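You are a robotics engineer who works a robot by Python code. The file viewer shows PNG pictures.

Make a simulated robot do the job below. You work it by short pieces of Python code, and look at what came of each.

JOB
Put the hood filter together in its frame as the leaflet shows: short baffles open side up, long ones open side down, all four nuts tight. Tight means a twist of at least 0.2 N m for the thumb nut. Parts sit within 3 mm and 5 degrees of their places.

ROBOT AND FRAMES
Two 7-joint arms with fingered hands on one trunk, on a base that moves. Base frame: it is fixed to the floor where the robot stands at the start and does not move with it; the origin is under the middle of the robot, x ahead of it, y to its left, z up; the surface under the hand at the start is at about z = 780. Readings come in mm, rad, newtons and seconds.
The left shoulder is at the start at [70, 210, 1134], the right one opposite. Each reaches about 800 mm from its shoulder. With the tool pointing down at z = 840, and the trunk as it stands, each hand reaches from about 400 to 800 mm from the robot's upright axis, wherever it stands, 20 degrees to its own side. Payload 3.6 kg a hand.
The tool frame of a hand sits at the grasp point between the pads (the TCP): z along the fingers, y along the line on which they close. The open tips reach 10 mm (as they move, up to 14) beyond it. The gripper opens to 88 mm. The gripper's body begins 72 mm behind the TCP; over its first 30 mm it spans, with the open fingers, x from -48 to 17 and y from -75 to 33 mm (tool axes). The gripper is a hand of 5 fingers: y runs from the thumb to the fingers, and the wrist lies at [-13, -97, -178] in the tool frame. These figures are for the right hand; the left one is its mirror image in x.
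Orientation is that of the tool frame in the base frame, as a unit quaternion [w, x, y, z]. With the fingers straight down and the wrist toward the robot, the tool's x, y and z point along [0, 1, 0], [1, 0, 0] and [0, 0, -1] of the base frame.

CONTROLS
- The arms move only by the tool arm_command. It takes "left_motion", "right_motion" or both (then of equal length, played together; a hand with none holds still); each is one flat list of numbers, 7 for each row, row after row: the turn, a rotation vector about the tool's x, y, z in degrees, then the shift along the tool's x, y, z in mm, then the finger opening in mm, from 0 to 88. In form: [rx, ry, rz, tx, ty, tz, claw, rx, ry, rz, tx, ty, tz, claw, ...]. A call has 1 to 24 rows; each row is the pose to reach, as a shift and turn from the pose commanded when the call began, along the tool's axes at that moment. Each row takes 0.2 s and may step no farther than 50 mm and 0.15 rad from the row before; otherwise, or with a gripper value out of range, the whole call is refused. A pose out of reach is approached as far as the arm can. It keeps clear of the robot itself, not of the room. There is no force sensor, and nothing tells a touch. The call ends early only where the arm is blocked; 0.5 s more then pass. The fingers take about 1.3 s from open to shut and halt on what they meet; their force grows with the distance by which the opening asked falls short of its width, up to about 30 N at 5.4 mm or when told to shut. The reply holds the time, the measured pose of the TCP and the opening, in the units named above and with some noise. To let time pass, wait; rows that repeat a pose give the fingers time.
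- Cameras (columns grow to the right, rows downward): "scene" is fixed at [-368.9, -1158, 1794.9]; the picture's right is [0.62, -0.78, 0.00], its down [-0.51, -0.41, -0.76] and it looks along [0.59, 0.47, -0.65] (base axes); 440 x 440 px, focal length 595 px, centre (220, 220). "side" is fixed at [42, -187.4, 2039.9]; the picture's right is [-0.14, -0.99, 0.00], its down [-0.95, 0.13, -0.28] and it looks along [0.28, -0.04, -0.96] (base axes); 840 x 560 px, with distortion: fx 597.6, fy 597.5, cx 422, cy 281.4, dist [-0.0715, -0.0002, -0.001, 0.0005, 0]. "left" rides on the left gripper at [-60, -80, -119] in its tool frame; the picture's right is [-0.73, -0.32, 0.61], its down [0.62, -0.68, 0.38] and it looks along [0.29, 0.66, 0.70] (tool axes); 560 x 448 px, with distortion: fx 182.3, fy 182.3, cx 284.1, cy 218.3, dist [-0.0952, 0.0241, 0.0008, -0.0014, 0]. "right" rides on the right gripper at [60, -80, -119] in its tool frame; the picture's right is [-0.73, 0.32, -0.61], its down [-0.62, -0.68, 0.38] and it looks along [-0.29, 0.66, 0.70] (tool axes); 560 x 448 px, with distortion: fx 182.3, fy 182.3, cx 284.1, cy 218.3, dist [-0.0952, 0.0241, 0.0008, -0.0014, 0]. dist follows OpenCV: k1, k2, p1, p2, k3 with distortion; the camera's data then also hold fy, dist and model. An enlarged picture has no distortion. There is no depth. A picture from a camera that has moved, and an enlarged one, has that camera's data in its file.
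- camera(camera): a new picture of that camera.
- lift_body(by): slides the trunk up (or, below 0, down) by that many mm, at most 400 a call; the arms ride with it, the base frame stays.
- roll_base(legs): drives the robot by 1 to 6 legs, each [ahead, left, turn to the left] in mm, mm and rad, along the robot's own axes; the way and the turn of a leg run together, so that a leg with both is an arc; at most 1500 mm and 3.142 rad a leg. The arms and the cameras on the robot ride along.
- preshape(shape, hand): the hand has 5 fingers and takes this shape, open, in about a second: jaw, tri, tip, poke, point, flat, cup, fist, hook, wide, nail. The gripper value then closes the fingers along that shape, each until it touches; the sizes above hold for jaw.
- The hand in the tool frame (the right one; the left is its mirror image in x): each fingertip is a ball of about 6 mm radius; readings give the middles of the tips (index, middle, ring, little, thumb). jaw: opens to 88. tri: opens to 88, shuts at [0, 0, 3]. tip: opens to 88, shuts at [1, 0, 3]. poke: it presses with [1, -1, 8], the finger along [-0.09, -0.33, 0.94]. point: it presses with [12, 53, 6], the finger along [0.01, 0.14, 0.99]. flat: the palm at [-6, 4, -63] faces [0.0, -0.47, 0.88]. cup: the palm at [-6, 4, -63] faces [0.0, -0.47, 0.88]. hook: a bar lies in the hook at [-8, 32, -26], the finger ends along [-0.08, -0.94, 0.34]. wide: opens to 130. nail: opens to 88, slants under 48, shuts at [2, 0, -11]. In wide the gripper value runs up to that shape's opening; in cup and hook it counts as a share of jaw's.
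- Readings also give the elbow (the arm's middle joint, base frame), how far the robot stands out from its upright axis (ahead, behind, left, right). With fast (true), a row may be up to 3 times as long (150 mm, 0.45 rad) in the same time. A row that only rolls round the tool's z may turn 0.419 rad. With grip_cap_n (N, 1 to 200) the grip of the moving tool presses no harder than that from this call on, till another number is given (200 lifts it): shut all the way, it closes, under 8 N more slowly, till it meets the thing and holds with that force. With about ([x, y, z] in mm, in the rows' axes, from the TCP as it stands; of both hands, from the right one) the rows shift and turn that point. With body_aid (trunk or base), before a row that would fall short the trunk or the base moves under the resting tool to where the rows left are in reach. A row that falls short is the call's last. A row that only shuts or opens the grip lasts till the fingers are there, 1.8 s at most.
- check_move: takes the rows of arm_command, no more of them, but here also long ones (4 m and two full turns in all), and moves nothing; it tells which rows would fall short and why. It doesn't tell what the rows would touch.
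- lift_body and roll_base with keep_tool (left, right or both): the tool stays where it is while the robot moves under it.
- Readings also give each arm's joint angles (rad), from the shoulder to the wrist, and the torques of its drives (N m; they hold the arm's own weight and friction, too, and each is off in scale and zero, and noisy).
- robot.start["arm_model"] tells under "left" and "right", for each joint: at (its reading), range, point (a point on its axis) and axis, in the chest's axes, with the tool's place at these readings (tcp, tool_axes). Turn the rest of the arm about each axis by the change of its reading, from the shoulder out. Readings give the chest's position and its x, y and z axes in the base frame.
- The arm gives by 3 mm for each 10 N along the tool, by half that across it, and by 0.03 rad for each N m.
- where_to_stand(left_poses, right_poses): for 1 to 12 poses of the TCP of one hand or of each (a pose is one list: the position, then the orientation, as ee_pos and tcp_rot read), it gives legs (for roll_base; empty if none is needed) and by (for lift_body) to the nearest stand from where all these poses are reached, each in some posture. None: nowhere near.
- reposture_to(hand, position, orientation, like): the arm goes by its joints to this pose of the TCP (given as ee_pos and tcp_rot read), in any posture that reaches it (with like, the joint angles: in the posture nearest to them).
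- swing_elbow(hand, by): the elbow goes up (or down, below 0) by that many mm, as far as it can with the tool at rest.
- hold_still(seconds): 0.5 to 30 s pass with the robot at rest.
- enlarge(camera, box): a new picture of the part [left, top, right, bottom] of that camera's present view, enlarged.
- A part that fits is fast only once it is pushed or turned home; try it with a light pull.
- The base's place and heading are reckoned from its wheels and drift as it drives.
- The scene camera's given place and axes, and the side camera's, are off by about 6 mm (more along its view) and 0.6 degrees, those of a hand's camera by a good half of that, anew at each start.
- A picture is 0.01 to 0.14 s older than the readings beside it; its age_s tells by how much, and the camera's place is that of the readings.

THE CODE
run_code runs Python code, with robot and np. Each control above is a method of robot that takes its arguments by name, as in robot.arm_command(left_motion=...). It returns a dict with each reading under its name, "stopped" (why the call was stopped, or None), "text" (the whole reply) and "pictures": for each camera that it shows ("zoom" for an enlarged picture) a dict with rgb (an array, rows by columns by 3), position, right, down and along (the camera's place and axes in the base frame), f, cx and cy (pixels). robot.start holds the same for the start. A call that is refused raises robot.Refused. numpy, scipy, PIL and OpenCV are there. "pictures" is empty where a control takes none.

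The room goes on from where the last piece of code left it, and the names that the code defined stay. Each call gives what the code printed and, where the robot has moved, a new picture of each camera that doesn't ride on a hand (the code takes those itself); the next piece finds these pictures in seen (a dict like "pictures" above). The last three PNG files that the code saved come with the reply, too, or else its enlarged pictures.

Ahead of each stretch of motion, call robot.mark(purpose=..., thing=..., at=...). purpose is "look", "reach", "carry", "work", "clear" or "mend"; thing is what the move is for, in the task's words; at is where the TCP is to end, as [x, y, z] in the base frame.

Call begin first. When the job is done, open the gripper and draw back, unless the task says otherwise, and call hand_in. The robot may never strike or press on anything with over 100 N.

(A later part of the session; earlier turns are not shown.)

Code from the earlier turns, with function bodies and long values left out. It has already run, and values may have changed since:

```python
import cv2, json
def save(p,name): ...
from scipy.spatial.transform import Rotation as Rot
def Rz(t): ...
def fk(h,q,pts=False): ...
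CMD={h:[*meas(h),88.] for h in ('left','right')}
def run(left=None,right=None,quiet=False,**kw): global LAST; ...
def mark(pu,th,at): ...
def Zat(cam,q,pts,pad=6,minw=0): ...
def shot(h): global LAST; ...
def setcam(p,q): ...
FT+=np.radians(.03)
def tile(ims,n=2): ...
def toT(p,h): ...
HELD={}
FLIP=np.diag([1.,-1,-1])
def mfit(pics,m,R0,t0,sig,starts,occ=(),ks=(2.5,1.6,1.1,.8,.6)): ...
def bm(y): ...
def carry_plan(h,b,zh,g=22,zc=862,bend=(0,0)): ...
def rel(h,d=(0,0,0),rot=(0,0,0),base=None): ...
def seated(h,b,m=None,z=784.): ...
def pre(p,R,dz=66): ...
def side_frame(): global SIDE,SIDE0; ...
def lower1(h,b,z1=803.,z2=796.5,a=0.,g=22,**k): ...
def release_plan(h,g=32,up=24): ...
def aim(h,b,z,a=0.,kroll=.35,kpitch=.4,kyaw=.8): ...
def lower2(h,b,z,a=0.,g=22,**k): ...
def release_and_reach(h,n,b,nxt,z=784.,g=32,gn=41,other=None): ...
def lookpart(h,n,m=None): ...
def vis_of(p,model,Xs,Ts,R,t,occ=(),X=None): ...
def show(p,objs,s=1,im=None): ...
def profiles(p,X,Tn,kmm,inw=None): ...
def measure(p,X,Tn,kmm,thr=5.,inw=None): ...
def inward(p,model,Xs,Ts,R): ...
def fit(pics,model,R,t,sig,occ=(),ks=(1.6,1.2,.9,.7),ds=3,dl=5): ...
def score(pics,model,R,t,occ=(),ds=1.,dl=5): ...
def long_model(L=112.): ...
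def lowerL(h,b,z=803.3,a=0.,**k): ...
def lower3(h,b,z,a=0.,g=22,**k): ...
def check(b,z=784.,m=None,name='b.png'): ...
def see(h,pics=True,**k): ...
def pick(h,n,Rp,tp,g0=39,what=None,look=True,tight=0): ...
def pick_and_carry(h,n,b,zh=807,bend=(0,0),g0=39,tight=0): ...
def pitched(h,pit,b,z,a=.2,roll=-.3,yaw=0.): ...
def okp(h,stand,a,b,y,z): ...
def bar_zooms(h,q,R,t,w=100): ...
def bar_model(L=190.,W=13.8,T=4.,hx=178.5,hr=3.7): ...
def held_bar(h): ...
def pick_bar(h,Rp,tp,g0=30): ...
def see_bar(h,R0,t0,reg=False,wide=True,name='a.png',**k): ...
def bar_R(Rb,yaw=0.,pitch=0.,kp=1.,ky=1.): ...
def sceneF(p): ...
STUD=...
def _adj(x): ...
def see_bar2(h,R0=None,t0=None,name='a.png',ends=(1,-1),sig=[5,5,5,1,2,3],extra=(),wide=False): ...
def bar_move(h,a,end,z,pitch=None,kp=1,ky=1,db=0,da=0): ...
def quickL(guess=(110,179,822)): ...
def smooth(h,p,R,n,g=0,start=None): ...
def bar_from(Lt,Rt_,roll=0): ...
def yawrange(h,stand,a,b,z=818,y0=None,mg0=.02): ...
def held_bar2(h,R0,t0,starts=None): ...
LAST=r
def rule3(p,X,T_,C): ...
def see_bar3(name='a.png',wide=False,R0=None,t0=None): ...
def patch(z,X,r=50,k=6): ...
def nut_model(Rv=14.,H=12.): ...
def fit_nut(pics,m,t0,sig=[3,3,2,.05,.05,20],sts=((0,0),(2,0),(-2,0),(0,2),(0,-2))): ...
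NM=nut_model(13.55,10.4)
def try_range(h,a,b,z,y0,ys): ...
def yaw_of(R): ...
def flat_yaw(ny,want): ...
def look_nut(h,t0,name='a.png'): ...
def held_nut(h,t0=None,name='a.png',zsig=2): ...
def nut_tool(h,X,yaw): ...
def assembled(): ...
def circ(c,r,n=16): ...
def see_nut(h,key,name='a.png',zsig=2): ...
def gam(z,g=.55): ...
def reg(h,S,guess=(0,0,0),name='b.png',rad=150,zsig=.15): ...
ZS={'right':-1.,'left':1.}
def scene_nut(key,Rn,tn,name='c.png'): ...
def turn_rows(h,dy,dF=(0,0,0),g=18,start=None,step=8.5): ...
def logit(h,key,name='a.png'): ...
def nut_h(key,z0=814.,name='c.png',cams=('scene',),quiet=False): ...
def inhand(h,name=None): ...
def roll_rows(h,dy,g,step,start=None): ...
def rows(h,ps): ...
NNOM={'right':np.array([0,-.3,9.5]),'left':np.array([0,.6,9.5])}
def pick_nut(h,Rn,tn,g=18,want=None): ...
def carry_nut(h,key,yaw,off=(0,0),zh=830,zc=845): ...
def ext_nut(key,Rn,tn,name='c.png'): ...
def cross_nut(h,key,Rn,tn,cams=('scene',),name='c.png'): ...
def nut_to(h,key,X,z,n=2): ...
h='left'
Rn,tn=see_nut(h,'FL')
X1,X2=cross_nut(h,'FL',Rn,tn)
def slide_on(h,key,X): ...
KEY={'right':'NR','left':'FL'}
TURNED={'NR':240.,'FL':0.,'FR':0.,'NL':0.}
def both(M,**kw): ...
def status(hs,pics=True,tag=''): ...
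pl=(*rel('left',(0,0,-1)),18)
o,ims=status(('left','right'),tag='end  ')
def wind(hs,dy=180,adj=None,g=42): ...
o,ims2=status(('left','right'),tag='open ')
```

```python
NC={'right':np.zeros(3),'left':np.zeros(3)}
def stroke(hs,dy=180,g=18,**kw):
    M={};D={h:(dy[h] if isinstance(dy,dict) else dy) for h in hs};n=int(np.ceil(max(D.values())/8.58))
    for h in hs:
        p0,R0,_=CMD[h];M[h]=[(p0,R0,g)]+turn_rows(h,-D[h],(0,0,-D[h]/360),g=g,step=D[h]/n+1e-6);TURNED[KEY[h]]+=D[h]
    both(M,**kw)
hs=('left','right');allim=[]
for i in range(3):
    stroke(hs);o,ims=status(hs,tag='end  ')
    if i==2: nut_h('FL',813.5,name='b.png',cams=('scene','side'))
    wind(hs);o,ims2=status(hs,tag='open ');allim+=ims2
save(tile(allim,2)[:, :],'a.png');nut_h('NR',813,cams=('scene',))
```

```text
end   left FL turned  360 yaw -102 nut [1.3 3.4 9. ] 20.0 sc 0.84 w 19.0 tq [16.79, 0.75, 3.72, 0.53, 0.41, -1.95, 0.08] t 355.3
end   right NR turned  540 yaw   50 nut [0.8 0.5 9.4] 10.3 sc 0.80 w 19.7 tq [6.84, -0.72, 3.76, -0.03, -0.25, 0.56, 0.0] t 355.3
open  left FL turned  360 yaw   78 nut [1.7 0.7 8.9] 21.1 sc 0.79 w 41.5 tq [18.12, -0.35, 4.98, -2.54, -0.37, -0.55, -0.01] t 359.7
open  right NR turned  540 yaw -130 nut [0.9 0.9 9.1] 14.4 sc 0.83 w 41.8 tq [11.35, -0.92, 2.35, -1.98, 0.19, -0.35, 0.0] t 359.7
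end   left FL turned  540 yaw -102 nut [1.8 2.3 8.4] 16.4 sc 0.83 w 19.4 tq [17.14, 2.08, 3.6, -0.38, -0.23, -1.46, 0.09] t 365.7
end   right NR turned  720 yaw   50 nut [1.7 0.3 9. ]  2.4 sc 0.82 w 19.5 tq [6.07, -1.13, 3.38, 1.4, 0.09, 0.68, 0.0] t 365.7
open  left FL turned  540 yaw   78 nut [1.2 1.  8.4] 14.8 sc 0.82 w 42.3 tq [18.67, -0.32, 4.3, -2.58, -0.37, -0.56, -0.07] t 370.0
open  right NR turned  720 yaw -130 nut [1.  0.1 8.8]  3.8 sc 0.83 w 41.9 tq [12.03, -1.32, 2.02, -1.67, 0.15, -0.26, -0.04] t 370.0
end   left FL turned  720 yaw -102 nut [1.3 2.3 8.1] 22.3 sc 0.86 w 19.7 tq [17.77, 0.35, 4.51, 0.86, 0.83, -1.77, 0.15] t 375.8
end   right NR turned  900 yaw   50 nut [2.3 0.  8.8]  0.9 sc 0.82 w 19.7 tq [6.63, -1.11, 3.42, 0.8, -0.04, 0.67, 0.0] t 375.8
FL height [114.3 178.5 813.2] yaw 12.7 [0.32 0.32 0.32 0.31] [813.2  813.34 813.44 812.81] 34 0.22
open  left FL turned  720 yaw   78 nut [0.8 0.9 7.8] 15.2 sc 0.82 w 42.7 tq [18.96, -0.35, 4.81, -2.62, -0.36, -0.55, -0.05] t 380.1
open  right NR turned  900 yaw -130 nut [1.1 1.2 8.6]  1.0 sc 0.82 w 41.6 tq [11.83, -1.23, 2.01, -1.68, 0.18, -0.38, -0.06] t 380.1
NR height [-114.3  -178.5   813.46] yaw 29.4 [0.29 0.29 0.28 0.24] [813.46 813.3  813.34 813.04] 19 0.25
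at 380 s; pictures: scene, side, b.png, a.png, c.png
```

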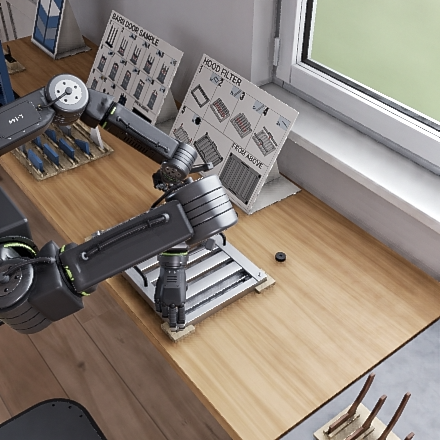

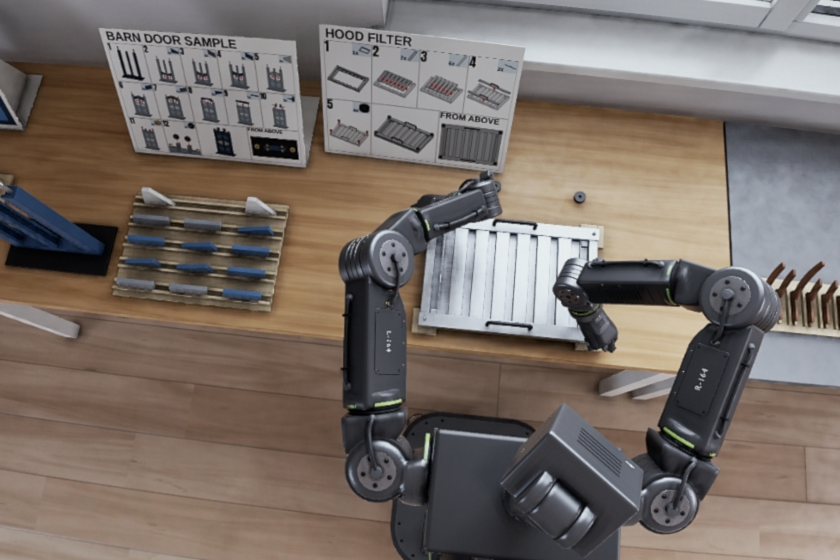

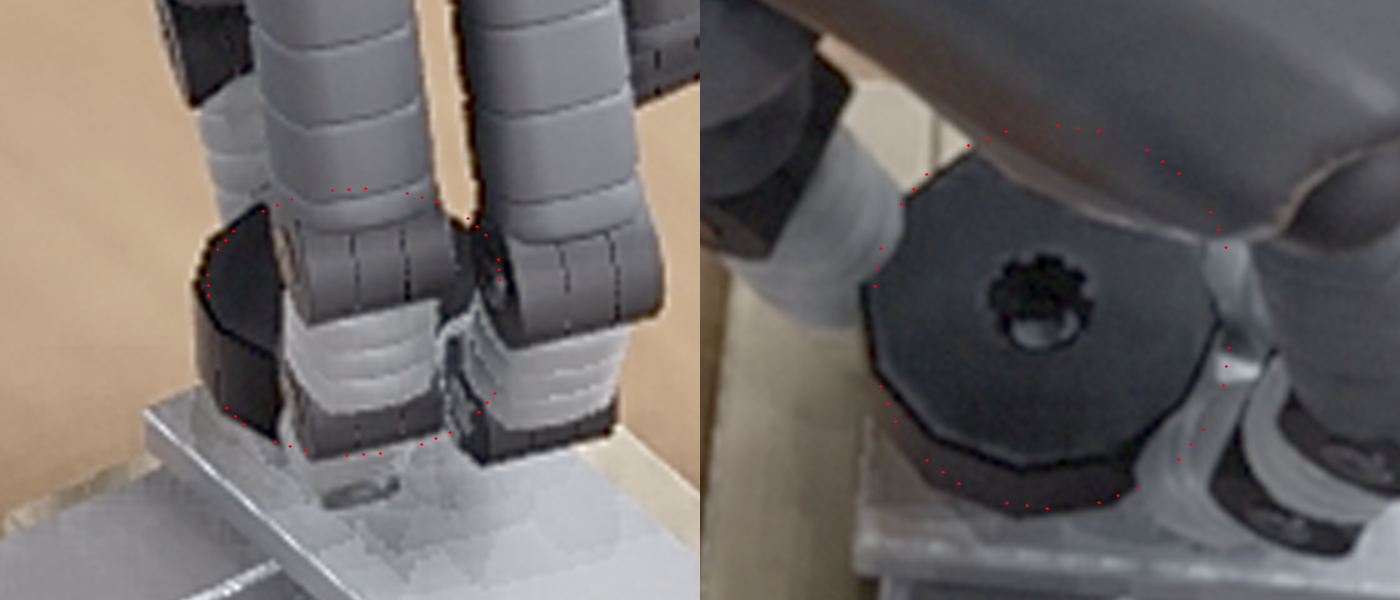

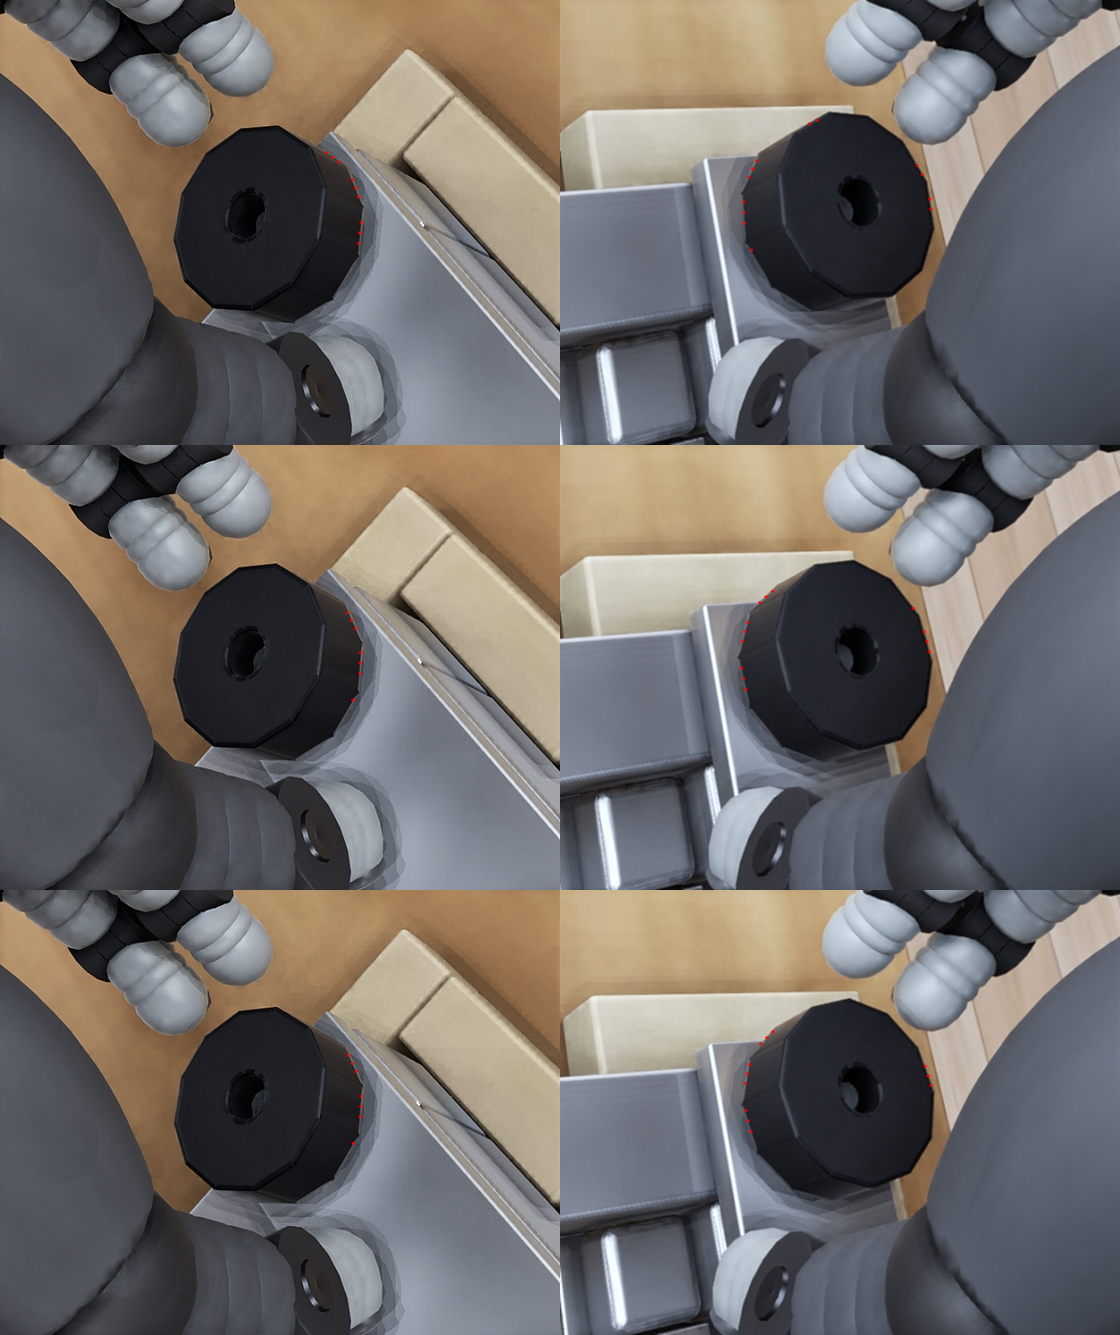

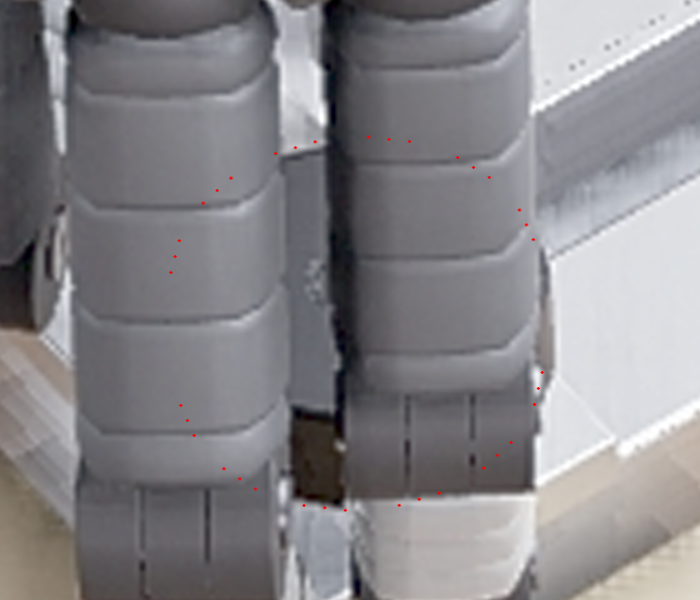

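```python
DRIFT={'FL':np.array([1.2,-1.9,0]),'NR':np.array([-1.5,2.0,0]),'FR':np.zeros(3),'NL':np.zeros(3)}
def stroke(hs,dy=180,g=18,pre=None,**kw):
    M={};D={h:(dy[h] if isinstance(dy,dict) else dy) for h in hs};n=int(np.ceil(max(D.values())/8.58))
    for h in hs:
        p0,R0,_=CMD[h];M[h]=[(p0,R0,g)]
        M[h]+=turn_rows(h,-D[h],DRIFT[KEY[h]]*D[h]/180+[0,0,-D[h]/360]+(0 if pre is None else np.array(pre.get(h,(0,0,0)))),g=g,step=D[h]/n+1e-6);TURNED[KEY[h]]+=D[h]
    both(M,**kw)
allim=[]
for i in range(4):
    stroke(hs,pre={'left':(-.6,.1,.4),'right':(.1,-.9,0)} if i==0 else None);o,ims=status(hs,tag='end  ')
    wind(hs,adj={h:-DRIFT[KEY[h]] for h in hs});o,ims2=status(hs,tag='open ')
save(tile(ims+ims2,2),'a.png');nut_h('NR',811,cams=('scene',))
```

```text
end   left FL turned  900 yaw -102 nut [0.3 1.1 8.1] 17.9 sc 0.83 w 18.9 tq [18.4, -1.2, 4.95, 1.1, 1.25, -1.11, 0.09] t 385.9
end   right NR turned 1080 yaw   50 nut [ 1.5 -0.1  8.9] 23.4 sc 0.77 w 18.4 tq [5.49, -2.1, 3.1, 3.24, 0.32, 0.94, 0.11] t 385.9
open  left FL turned  900 yaw   78 nut [-0.3  0.4  7.8] 10.8 sc 0.82 w 41.9 tq [18.0, -0.26, 4.43, -2.42, -0.38, -0.56, -0.08] t 390.3
open  right NR turned 1080 yaw -130 nut [-0.1  0.7  9.2] 22.2 sc 0.82 w 41.3 tq [11.56, -1.13, 2.05, -2.11, 0.15, -0.39, -0.03] t 390.3
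end   left FL turned 1080 yaw -102 nut [-0.3  1.3  7.7] 16.1 sc 0.82 w 20.9 tq [17.75, -0.58, 5.01, 0.72, 1.02, -1.14, 0.06] t 396.2
end   right NR turned 1260 yaw   50 nut [ 0.9 -0.5  9.4] 23.2 sc 0.75 w 19.4 tq [6.26, -1.52, 3.53, 2.3, 0.05, 0.89, 0.09] t 396.2
open  left FL turned 1080 yaw   78 nut [-0.4  0.7  8.2] 16.1 sc 0.82 w 42.0 tq [18.84, -0.2, 4.74, -2.55, -0.49, -0.42, -0.06] t 400.6
open  right NR turned 1260 yaw -130 nut [-0.3 -0.1  9.3] 17.8 sc 0.81 w 41.7 tq [11.79, -0.38, 2.38, -1.74, 0.22, -0.36, -0.01] t 400.6
end   left FL turned 1260 yaw -102 nut [0.6 1.2 8.2] 15.6 sc 0.81 w 20.5 tq [18.12, 0.09, 4.95, 0.36, 0.8, -1.29, 0.05] t 406.7
end   right NR turned 1440 yaw   50 nut [-0.8  0.6  9.3]  7.6 sc 0.78 w 20.0 tq [7.16, -0.94, 4.09, -0.03, -0.3, 0.82, 0.01] t 406.7
open  left FL turned 1260 yaw   78 nut [0.1 0.9 7.8] 15.6 sc 0.82 w 41.5 tq [18.49, -0.45, 4.47, -2.58, -0.38, -0.57, -0.06] t 411.1
open  right NR turned 1440 yaw -130 nut [-0.3  0.1  9.1] 10.9 sc 0.82 w 41.8 tq [11.57, -1.17, 2.1, -1.99, 0.14, -0.36, -0.01] t 411.1
end   left FL turned 1440 yaw -102 nut [0.3 1.9 7.7] 12.7 sc 0.80 w 19.4 tq [16.29, -0.28, 4.89, 1.28, 1.19, -1.57, 0.09] t 417.2
end   right NR turned 1620 yaw   50 nut [2.4 0.1 9.4] 13.3 sc 0.79 w 18.0 tq [5.62, -1.76, 3.13, 3.62, 0.33, 0.99, 0.18] t 417.2
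open  left FL turned 1440 yaw   78 nut [-0.4 -0.2  8.2] 14.0 sc 0.80 w 42.0 tq [18.0, -0.27, 4.45, -2.43, -0.38, -0.59, -0.07] t 421.6
open  right NR turned 1620 yaw -130 nut [-1.6  0.6  9.1] 16.4 sc 0.83 w 42.3 tq [11.1, -1.26, 2.0, -2.02, 0.15, -0.29, 0.0] t 421.6
NR height [-114.3  -178.5   811.45] yaw 19.2 [0.33 0.32 0.31 0.29] [811.45 811.42 811.73 811.68] 18 0.27
at 422 s; pictures: scene, side, a.png, c.png
```

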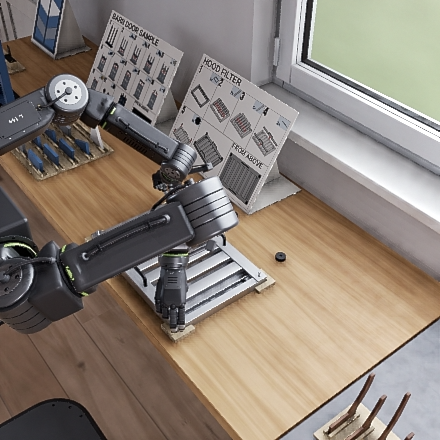

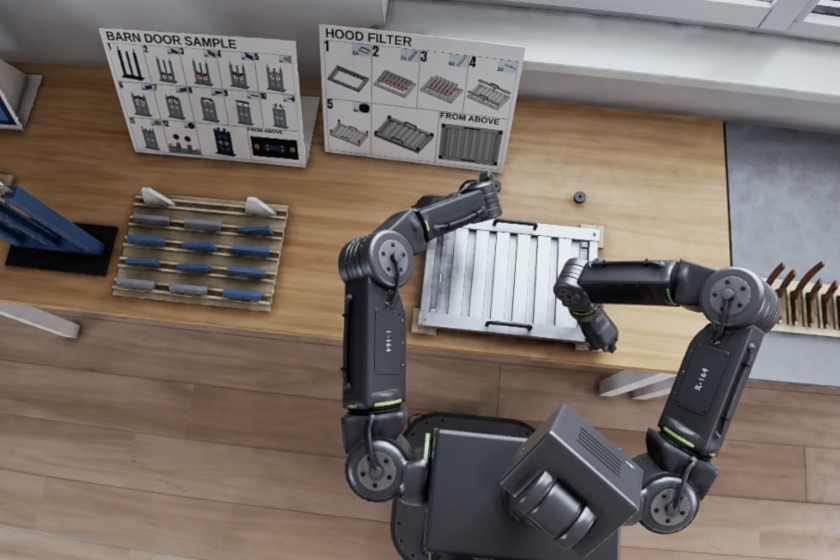

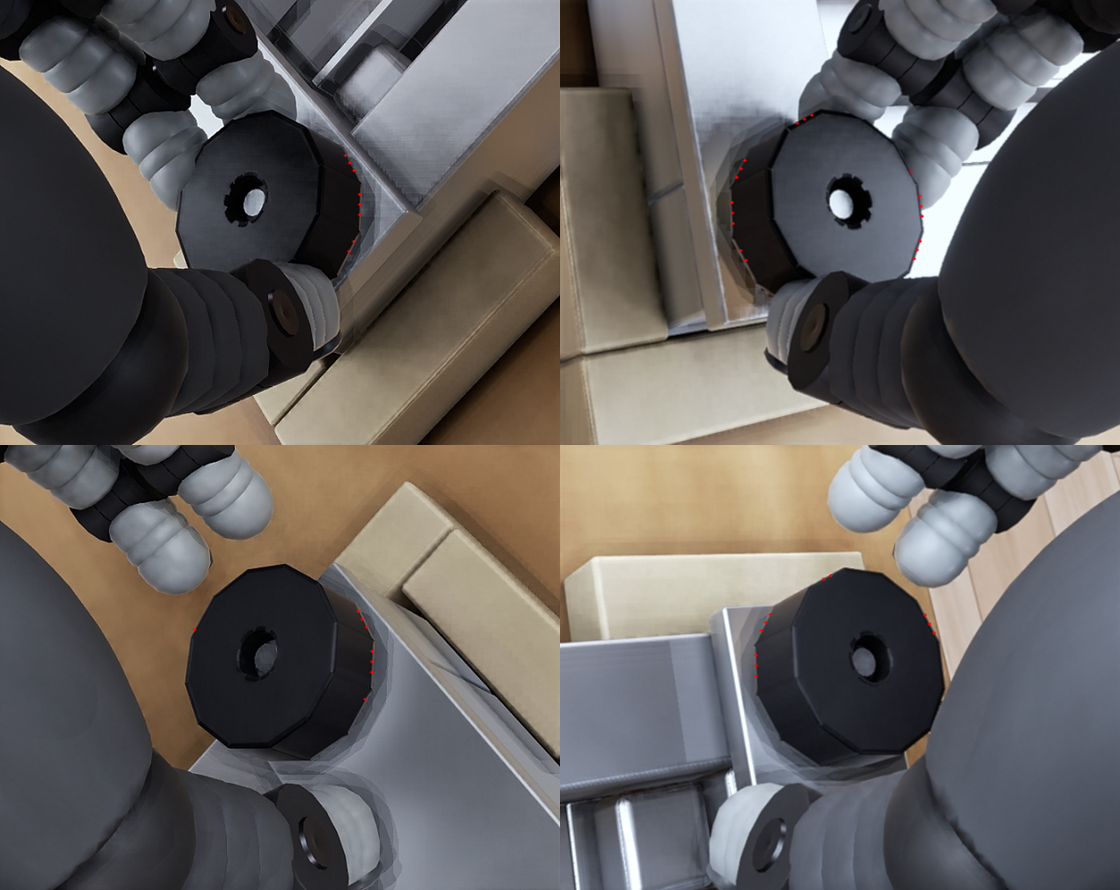

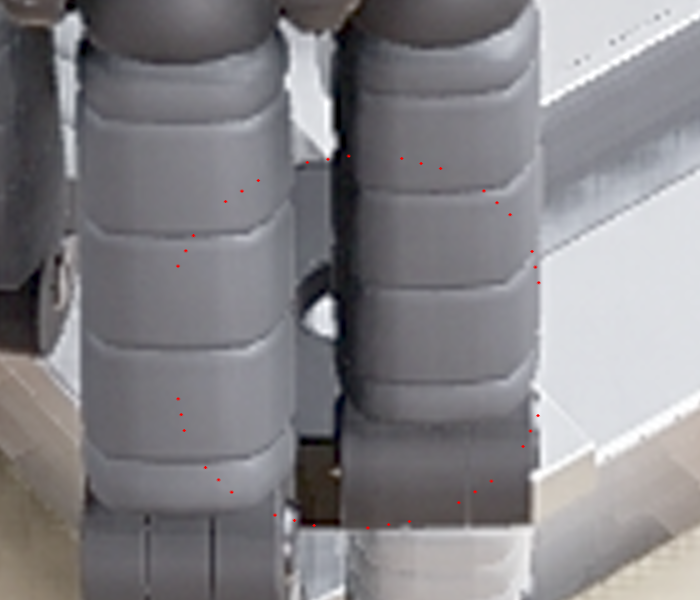

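```python
DRIFT['NR']=np.array([-1.2,1.2,0]);allim=[]
for i in range(2):
    stroke(hs,pre={'left':(.3,-.6,.3),'right':(-.5,.2,0)} if i==0 else None);o,ims=status(hs,tag='end  ');print(LAST['left_fingertips'][:2],LAST['left_fingertips'][4],LAST['right_fingertips'][:2],LAST['right_fingertips'][4])
    allim+=ims
    if abs(LAST['left_joint torques'][6])>.28 or abs(LAST['right_joint torques'][6])>.28: break
    wind(hs,adj={h:-DRIFT[KEY[h]] for h in hs});o,ims2=status(hs,tag='open ')
save(tile(allim+ims2,2),'a.png');nut_h('NR',810.5,cams=('scene',))
```

```text
end   left FL turned 1620 yaw -102 nut [1.9 1.7 7.8] 10.7 sc 0.59 w 17.6 tq [19.39, -1.11, 5.61, 0.67, 1.15, -0.07, -0.1] t 427.5
end   right NR turned 1800 yaw   50 nut [1.1 0.5 9.4] 14.3 sc 0.72 w 17.0 tq [5.85, -1.17, 3.19, 2.09, 0.13, 0.61, 0.08] t 427.5
[[-8.1, 14.9, 3.2], [8.4, 14.0, 3.0]] [-5.1, -15.9, 2.5] [[7.8, 15.1, 3.8], [-8.2, 15.3, 2.5]] [-3.1, -16.9, 2.9]
open  left FL turned 1620 yaw   78 nut [ 0.3 -0.1  7.7]  4.6 sc 0.80 w 42.1 tq [18.1, -0.29, 4.54, -2.64, -0.37, -0.58, -0.02] t 431.9
open  right NR turned 1800 yaw -130 nut [-1.2  1.6  9. ] 13.7 sc 0.81 w 42.3 tq [11.12, -1.16, 2.26, -2.1, 0.12, -0.34, -0.04] t 431.9
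end   left FL turned 1800 yaw -102 nut [ 1.1 -1.6  7.7]  3.7 sc 0.71 w 18.0 tq [17.43, -0.9, 5.35, 0.8, 1.06, -0.12, -0.16] t 437.8
end   right NR turned 1980 yaw   50 nut [1.  0.3 8.6] 23.6 sc 0.71 w 19.0 tq [6.33, -1.95, 3.76, 2.72, 0.25, 1.2, 0.16] t 437.8
[[-6.6, 15.4, 3.0], [7.5, 15.1, 3.2]] [-1.1, -17.8, 3.2] [[7.3, 14.1, 3.3], [-7.5, 12.1, 2.5]] [-2.0, -17.4, 2.1]
open  left FL turned 1800 yaw   78 nut [-0.  -0.   8.2] 13.5 sc 0.81 w 41.9 tq [17.98, -0.31, 4.5, -2.52, -0.36, -0.58, -0.07] t 442.2
open  right NR turned 1980 yaw -130 nut [-0.7  1.2  8. ] 23.9 sc 0.80 w 42.2 tq [11.15, -1.32, 2.06, -2.11, 0.14, -0.32, 0.0] t 442.2
NR height [-114.3  -178.5   810.41] yaw 24.8 [0.31 0.31 0.3  0.27] [810.41 810.47 810.51 810.5 ] 20 0.2
at 442 s; pictures: scene, side, a.png, c.png
```

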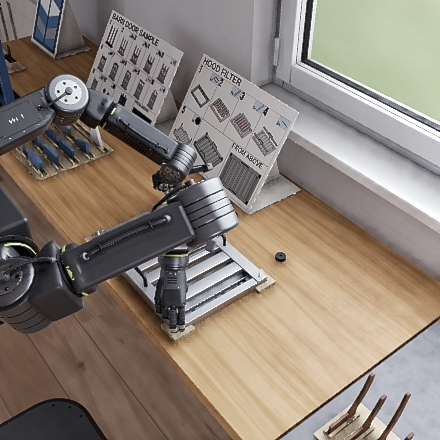

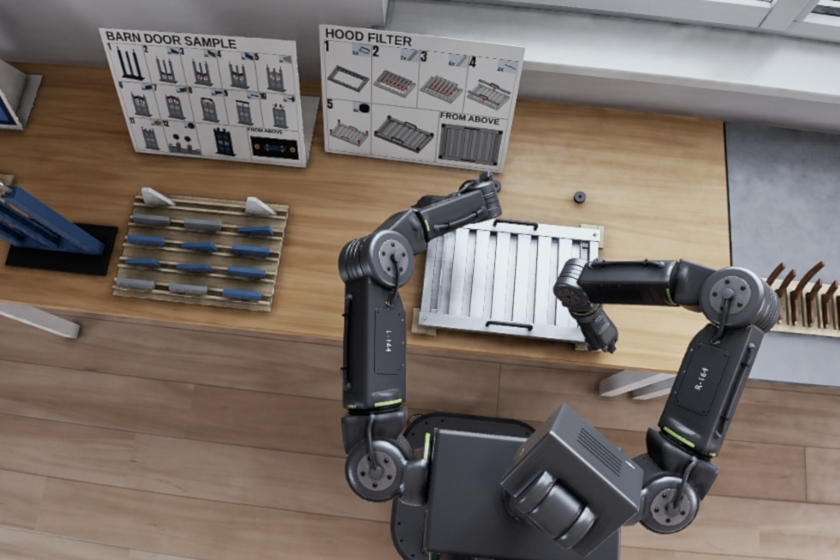

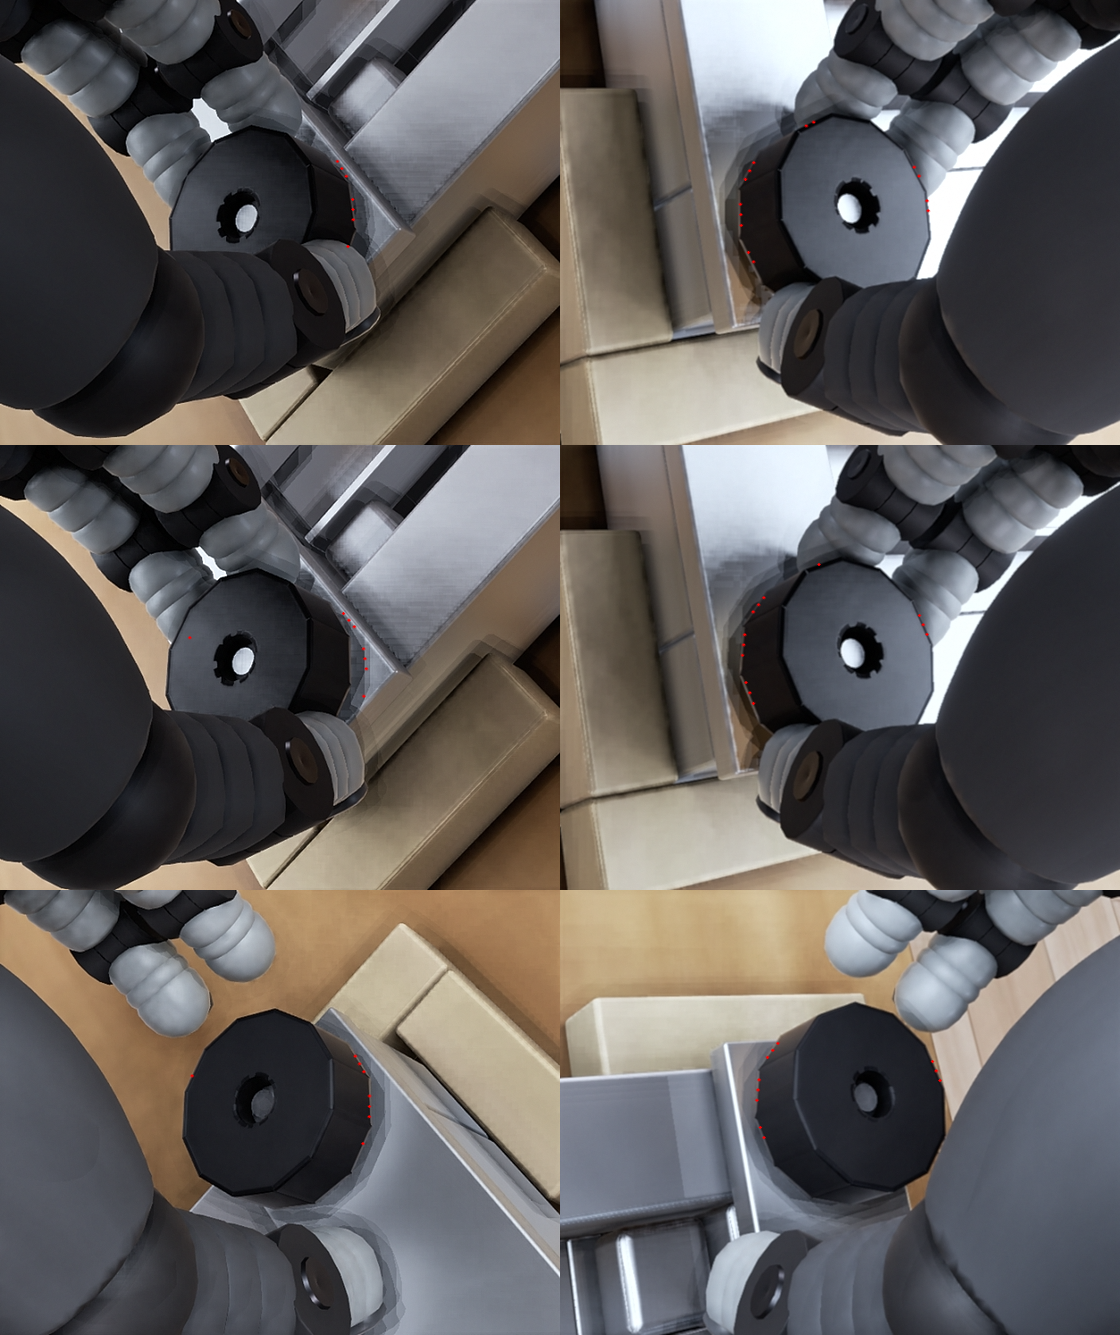

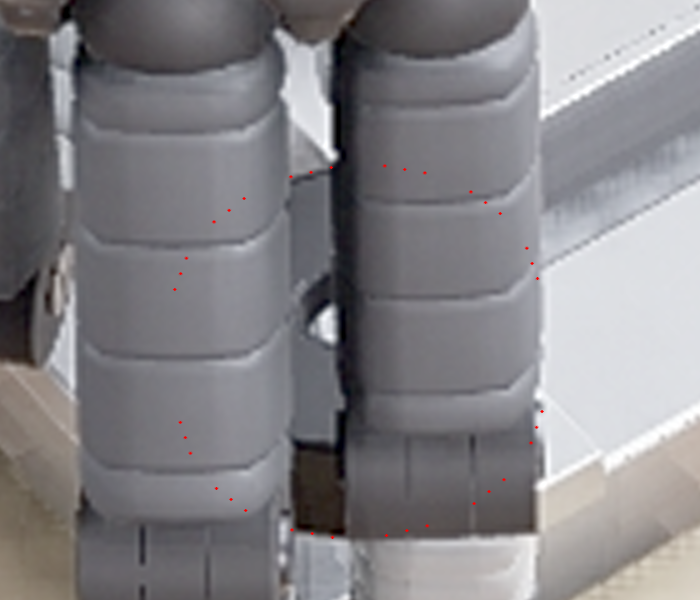

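```python
def twist(h,r=None):
    """moment about the line wrist-to-nut, from the three wrist drives, as a twist about the stud (clockwise from above is positive)"""
    r=r or LAST;q=np.array(r[h+'_joint angles']);x,R,P,AX=fk(h,q,True);M=np.linalg.solve(AX[4:],np.array(r[h+'_joint torques'])[4:])
    d=x+R@[0,0,3.]-P[5];d/=np.linalg.norm(d);return float(M@d/(d@R[:,2])),float(np.linalg.cond(AX[4:]))
def tline(hs,tag=''):
    o,ims=status(hs,tag=tag)
    for h in hs: print('      ',h,'twist %.3f cond %.1f'%twist(h),'tips',LAST[h+'_fingertips'][0],LAST[h+'_fingertips'][1],LAST[h+'_fingertips'][4])
    return ims
for h in hs: print(h,twist(h),fk(h,np.array(LAST[h+'_joint angles']),True)[2][4:].round(0).tolist())
ims=[]
M={}
for h in hs:
    p,R=rel(h,(0,0,1. if h=='left' else .6));M[h]=[(p,R,42),(p,R,10)]
both(M,grip_cap_n=200);tline(hs,'shut ')
for k in range(3):
    both({h:roll_rows(h,-15,10,7.5) for h in hs});ims+=tline(hs,'+%d '%(15*k+15))
save(tile(ims,2),'a.png')
```

```text
left (0.10080652077491628, 1.1752666656651636) [[448.0, 208.0, -1.0], [560.0, 87.0, -110.0], [567.0, 119.0, -154.0]]
right (-0.019821162356991072, 1.2006316835860718) [[392.0, -236.0, 26.0], [421.0, -98.0, -113.0], [400.0, -123.0, -157.0]]
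shut  left FL turned 1800 yaw   78 nut [-0.8  0.2  8. ] 12.5 sc 0.80 w 13.0 tq [18.11, 1.17, 3.65, -2.98, -0.7, -1.43, -0.05] t 443.8
shut  right NR turned 1980 yaw -130 nut [0.9 0.2 8.5] 18.9 sc 0.81 w 16.1 tq [12.43, 0.21, 1.75, -2.17, 0.05, -0.59, 0.04] t 443.8
       left twist 0.080 cond 1.2 tips [-6.5, 12.9, 2.4] [4.9, 10.7, 2.7] [0.9, -16.5, 2.2]
       right twist -0.023 cond 1.2 tips [2.9, 14.5, 3.3] [-5.6, 13.5, 2.1] [-0.1, -16.5, 2.5]
+15  left FL turned 1800 yaw   63 nut [-2.2  1.9  8.3] 27.0 sc 0.69 w 14.8 tq [18.34, -0.55, 5.26, -2.25, -0.34, -0.55, -0.08] t 444.9
+15  right NR turned 1980 yaw -145 nut [-1.3  0.2  8.3] 10.4 sc 0.81 w 15.5 tq [13.05, -1.7, 2.93, -2.88, 0.17, -0.06, 0.0] t 444.9
       left twist 0.097 cond 1.3 tips [-5.7, 15.3, 4.1] [9.0, 10.1, 1.7] [-2.5, -15.6, 3.0]
       right twist 0.013 cond 1.2 tips [2.9, 13.8, 3.7] [-5.2, 15.5, 3.0] [-6.4, -16.3, 1.3]
+30  left FL turned 1800 yaw   48 nut [-3.5  2.3  8.2] 18.2 sc 0.61 w 13.8 tq [18.03, -2.26, 7.67, -1.97, -0.97, 1.1, -0.12] t 446.0
+30  right NR turned 1980 yaw -160 nut [-1.3  1.6  7.9] 21.1 sc 0.61 w 16.2 tq [11.8, -2.76, 5.08, -2.22, 1.0, 0.75, -0.03] t 446.0
       left twist 0.405 cond 1.5 tips [-7.3, 16.1, 2.9] [7.6, 9.9, 3.1] [-3.9, -14.8, 2.3]
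       right twist 0.192 cond 1.2 tips [1.8, 14.0, 2.9] [-9.5, 14.8, 2.8] [1.3, -14.8, 1.9]
+45  left FL turned 1800 yaw   33 nut [-5.   1.4  7.7] 23.4 sc 0.71 w 13.0 tq [18.1, -4.89, 9.34, 0.68, -0.67, 2.31, 0.02] t 447.1
+45  right NR turned 1980 yaw -175 nut [-1.7  1.9  7.6] 20.7 sc 0.82 w 14.9 tq [12.0, -2.26, 4.16, -1.71, 0.86, 0.66, -0.12] t 447.1
       left twist 0.385 cond 1.6 tips [-7.3, 16.1, 2.9] [8.4, 7.9, 2.1] [6.6, -10.7, 0.4]
       right twist 0.055 cond 1.3 tips [10.3, 11.0, 2.2] [-6.3, 16.9, 2.6] [-0.5, -13.8, 1.6]
at 447 s; pictures: scene, side, a.png
```

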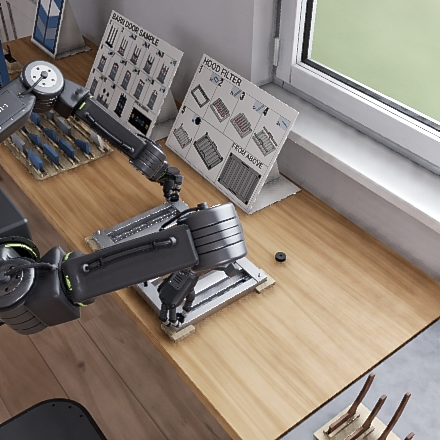

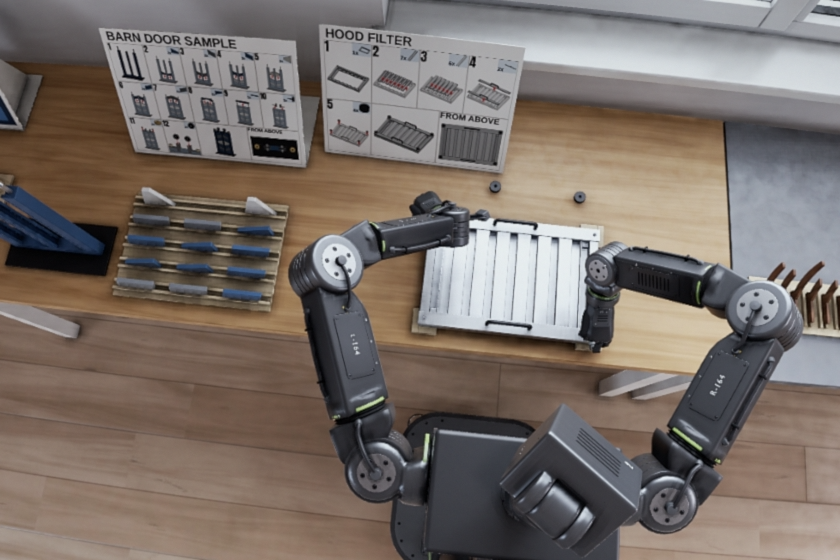

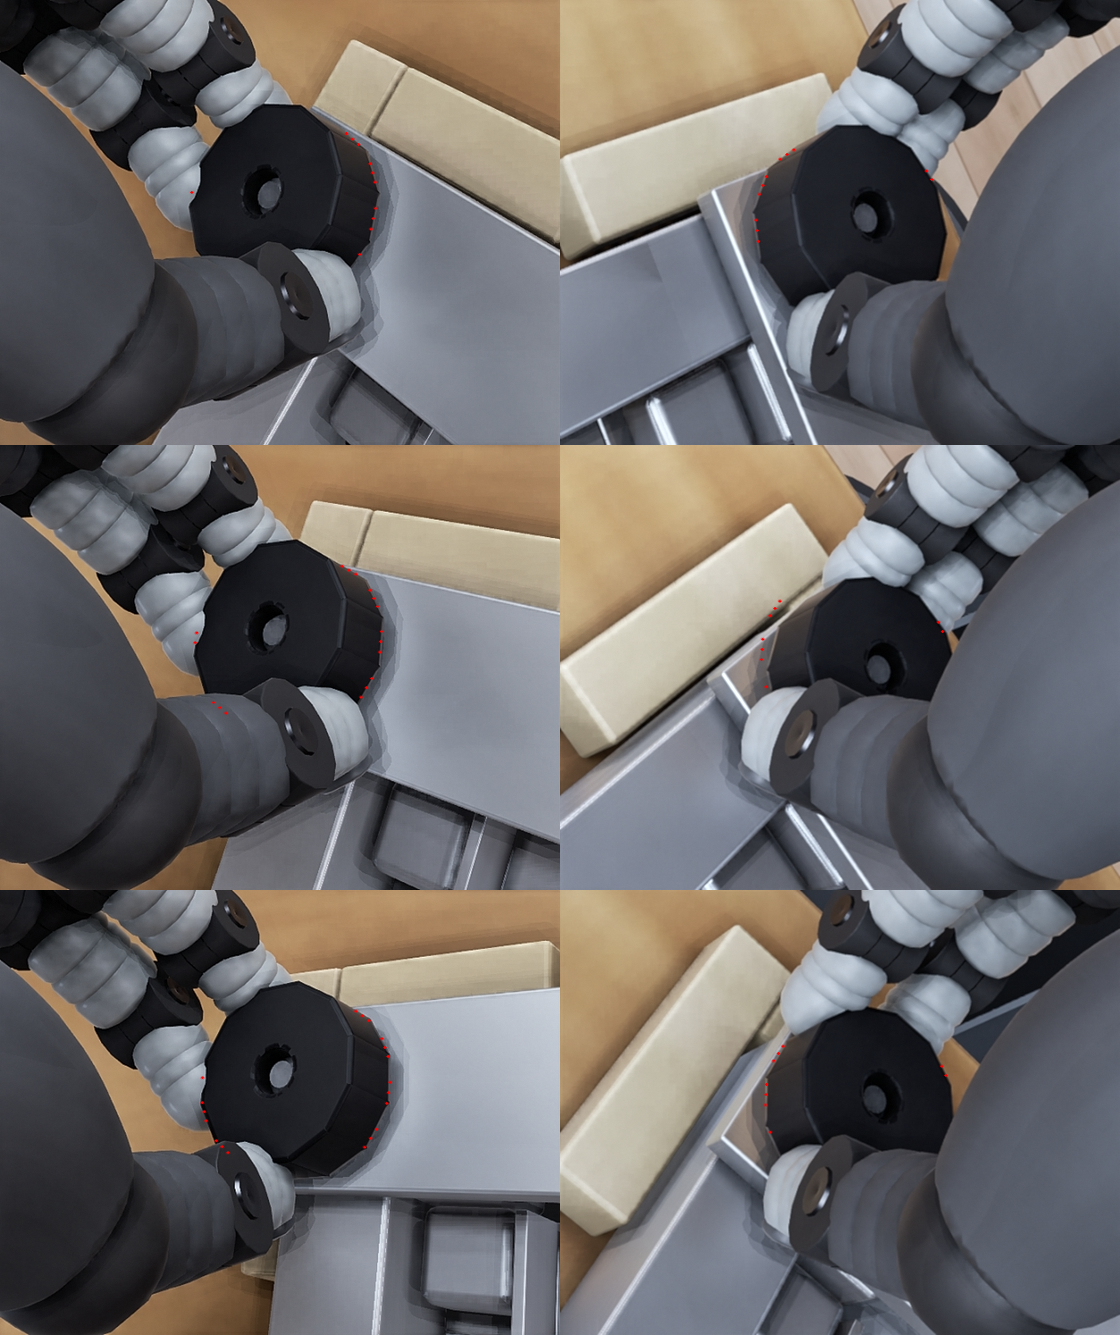

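```python
def jacT(h,q):
    x,R,P,AX=fk(h,np.array(q),True);c=x+R@[0,0,3.]
    return np.c_[np.cross(AX,(c-P)/1000)@R,AX@R]      # torques = J @ [F (N), M (N m)] that the hand exerts, tool axes
SIGT=np.array([.5,.4,.35,.25,.08,.08,.03])
def wrench(h,r1,r0):
    J=jacT(h,r1[h+'_joint angles']);d=np.array(r1[h+'_joint torques'])-np.array(r0[h+'_joint torques'])
    A=np.r_[J/SIGT[:,None],np.diag([1/50,1/50,1/50,1/.06,1/.06,1/5])];b=np.r_[d/SIGT,np.zeros(6)]
    W,*_=np.linalg.lstsq(A,b,rcond=None);sd=np.sqrt(np.diag(np.linalg.inv(A.T@A)))
    return W,sd,(J@W-d)
hs=('left','right');loaded=LAST
for h in hs: print(h,'J7 row',jacT(h,loaded[h+'_joint angles'])[6].round(3),loaded[h+'_joint torques'])
both({h:[(CMD[h][0],CMD[h][1],42)] for h in hs});free=LAST
for h in hs:
    W,sd,res=wrench(h,loaded,free);print(h,free[h+'_joint torques'],'F',W[:3].round(1),'M',W[3:].round(3),'sd',sd.round(2),'res',res.round(2))
o,ims=status(hs,tag='open ');save(tile([cv2.resize(i,None,fx=1.5,fy=1.5) for i in ims]),'a.png')
nut_h('NR',810.5,name='b.png',cams=('scene','side'));nut_h('FL',810.5,cams=('scene','side'))
```

```text
left J7 row [-0.03  0.01 -0.01 -0.   -0.6  -0.8 ] [18.1, -4.89, 9.34, 0.68, -0.67, 2.31, 0.02]
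right J7 row [ 0.03  0.01 -0.01 -0.    0.6   0.8 ] [12.0, -2.26, 4.16, -1.71, 0.86, 0.66, -0.12]
left [17.17, -0.19, 5.88, -1.47, -0.55, -0.27, -0.03] F [-10.7  -3.6   1.6] M [ 0.02 -0.02  0.32] sd [0.5  0.62 0.92 0.06 0.06 0.05] res [-0.89 -0.34  0.54 -0.1  -0.02 -0.06 -0.  ]
right [11.66, -1.33, 2.46, -1.97, 0.27, -0.27, -0.03] F [-5.2 -1.1  0.5] M [0.01 0.01 0.1 ] sd [0.45 0.48 0.83 0.06 0.06 0.05] res [-0.3   0.08  0.01 -0.18  0.02 -0.01 -0.  ]
open  left FL turned 1800 yaw   33 nut [-2.2  3.1  7.9] 13.4 sc 0.85 w 41.7 tq [17.17, -0.19, 5.88, -1.47, -0.55, -0.27, -0.03] t 448.9
open  right NR turned 1980 yaw -175 nut [-0.8  1.7  7.4] 20.6 sc 0.82 w 42.0 tq [11.66, -1.33, 2.46, -1.97, 0.27, -0.27, -0.03] t 448.9
NR height [-114.3  -178.5   811.01] yaw 12.1 [0.26 0.26 0.26 0.25] [811.01 811.25 810.74 810.77] 31 0.3
FL height [114.3  178.5  811.21] yaw 26.2 [0.33 0.33 0.3  0.3 ] [811.21 811.17 811.11 811.14] 42 0.31
at 449 s; pictures: scene, side, a.png, b.png, c.png
```

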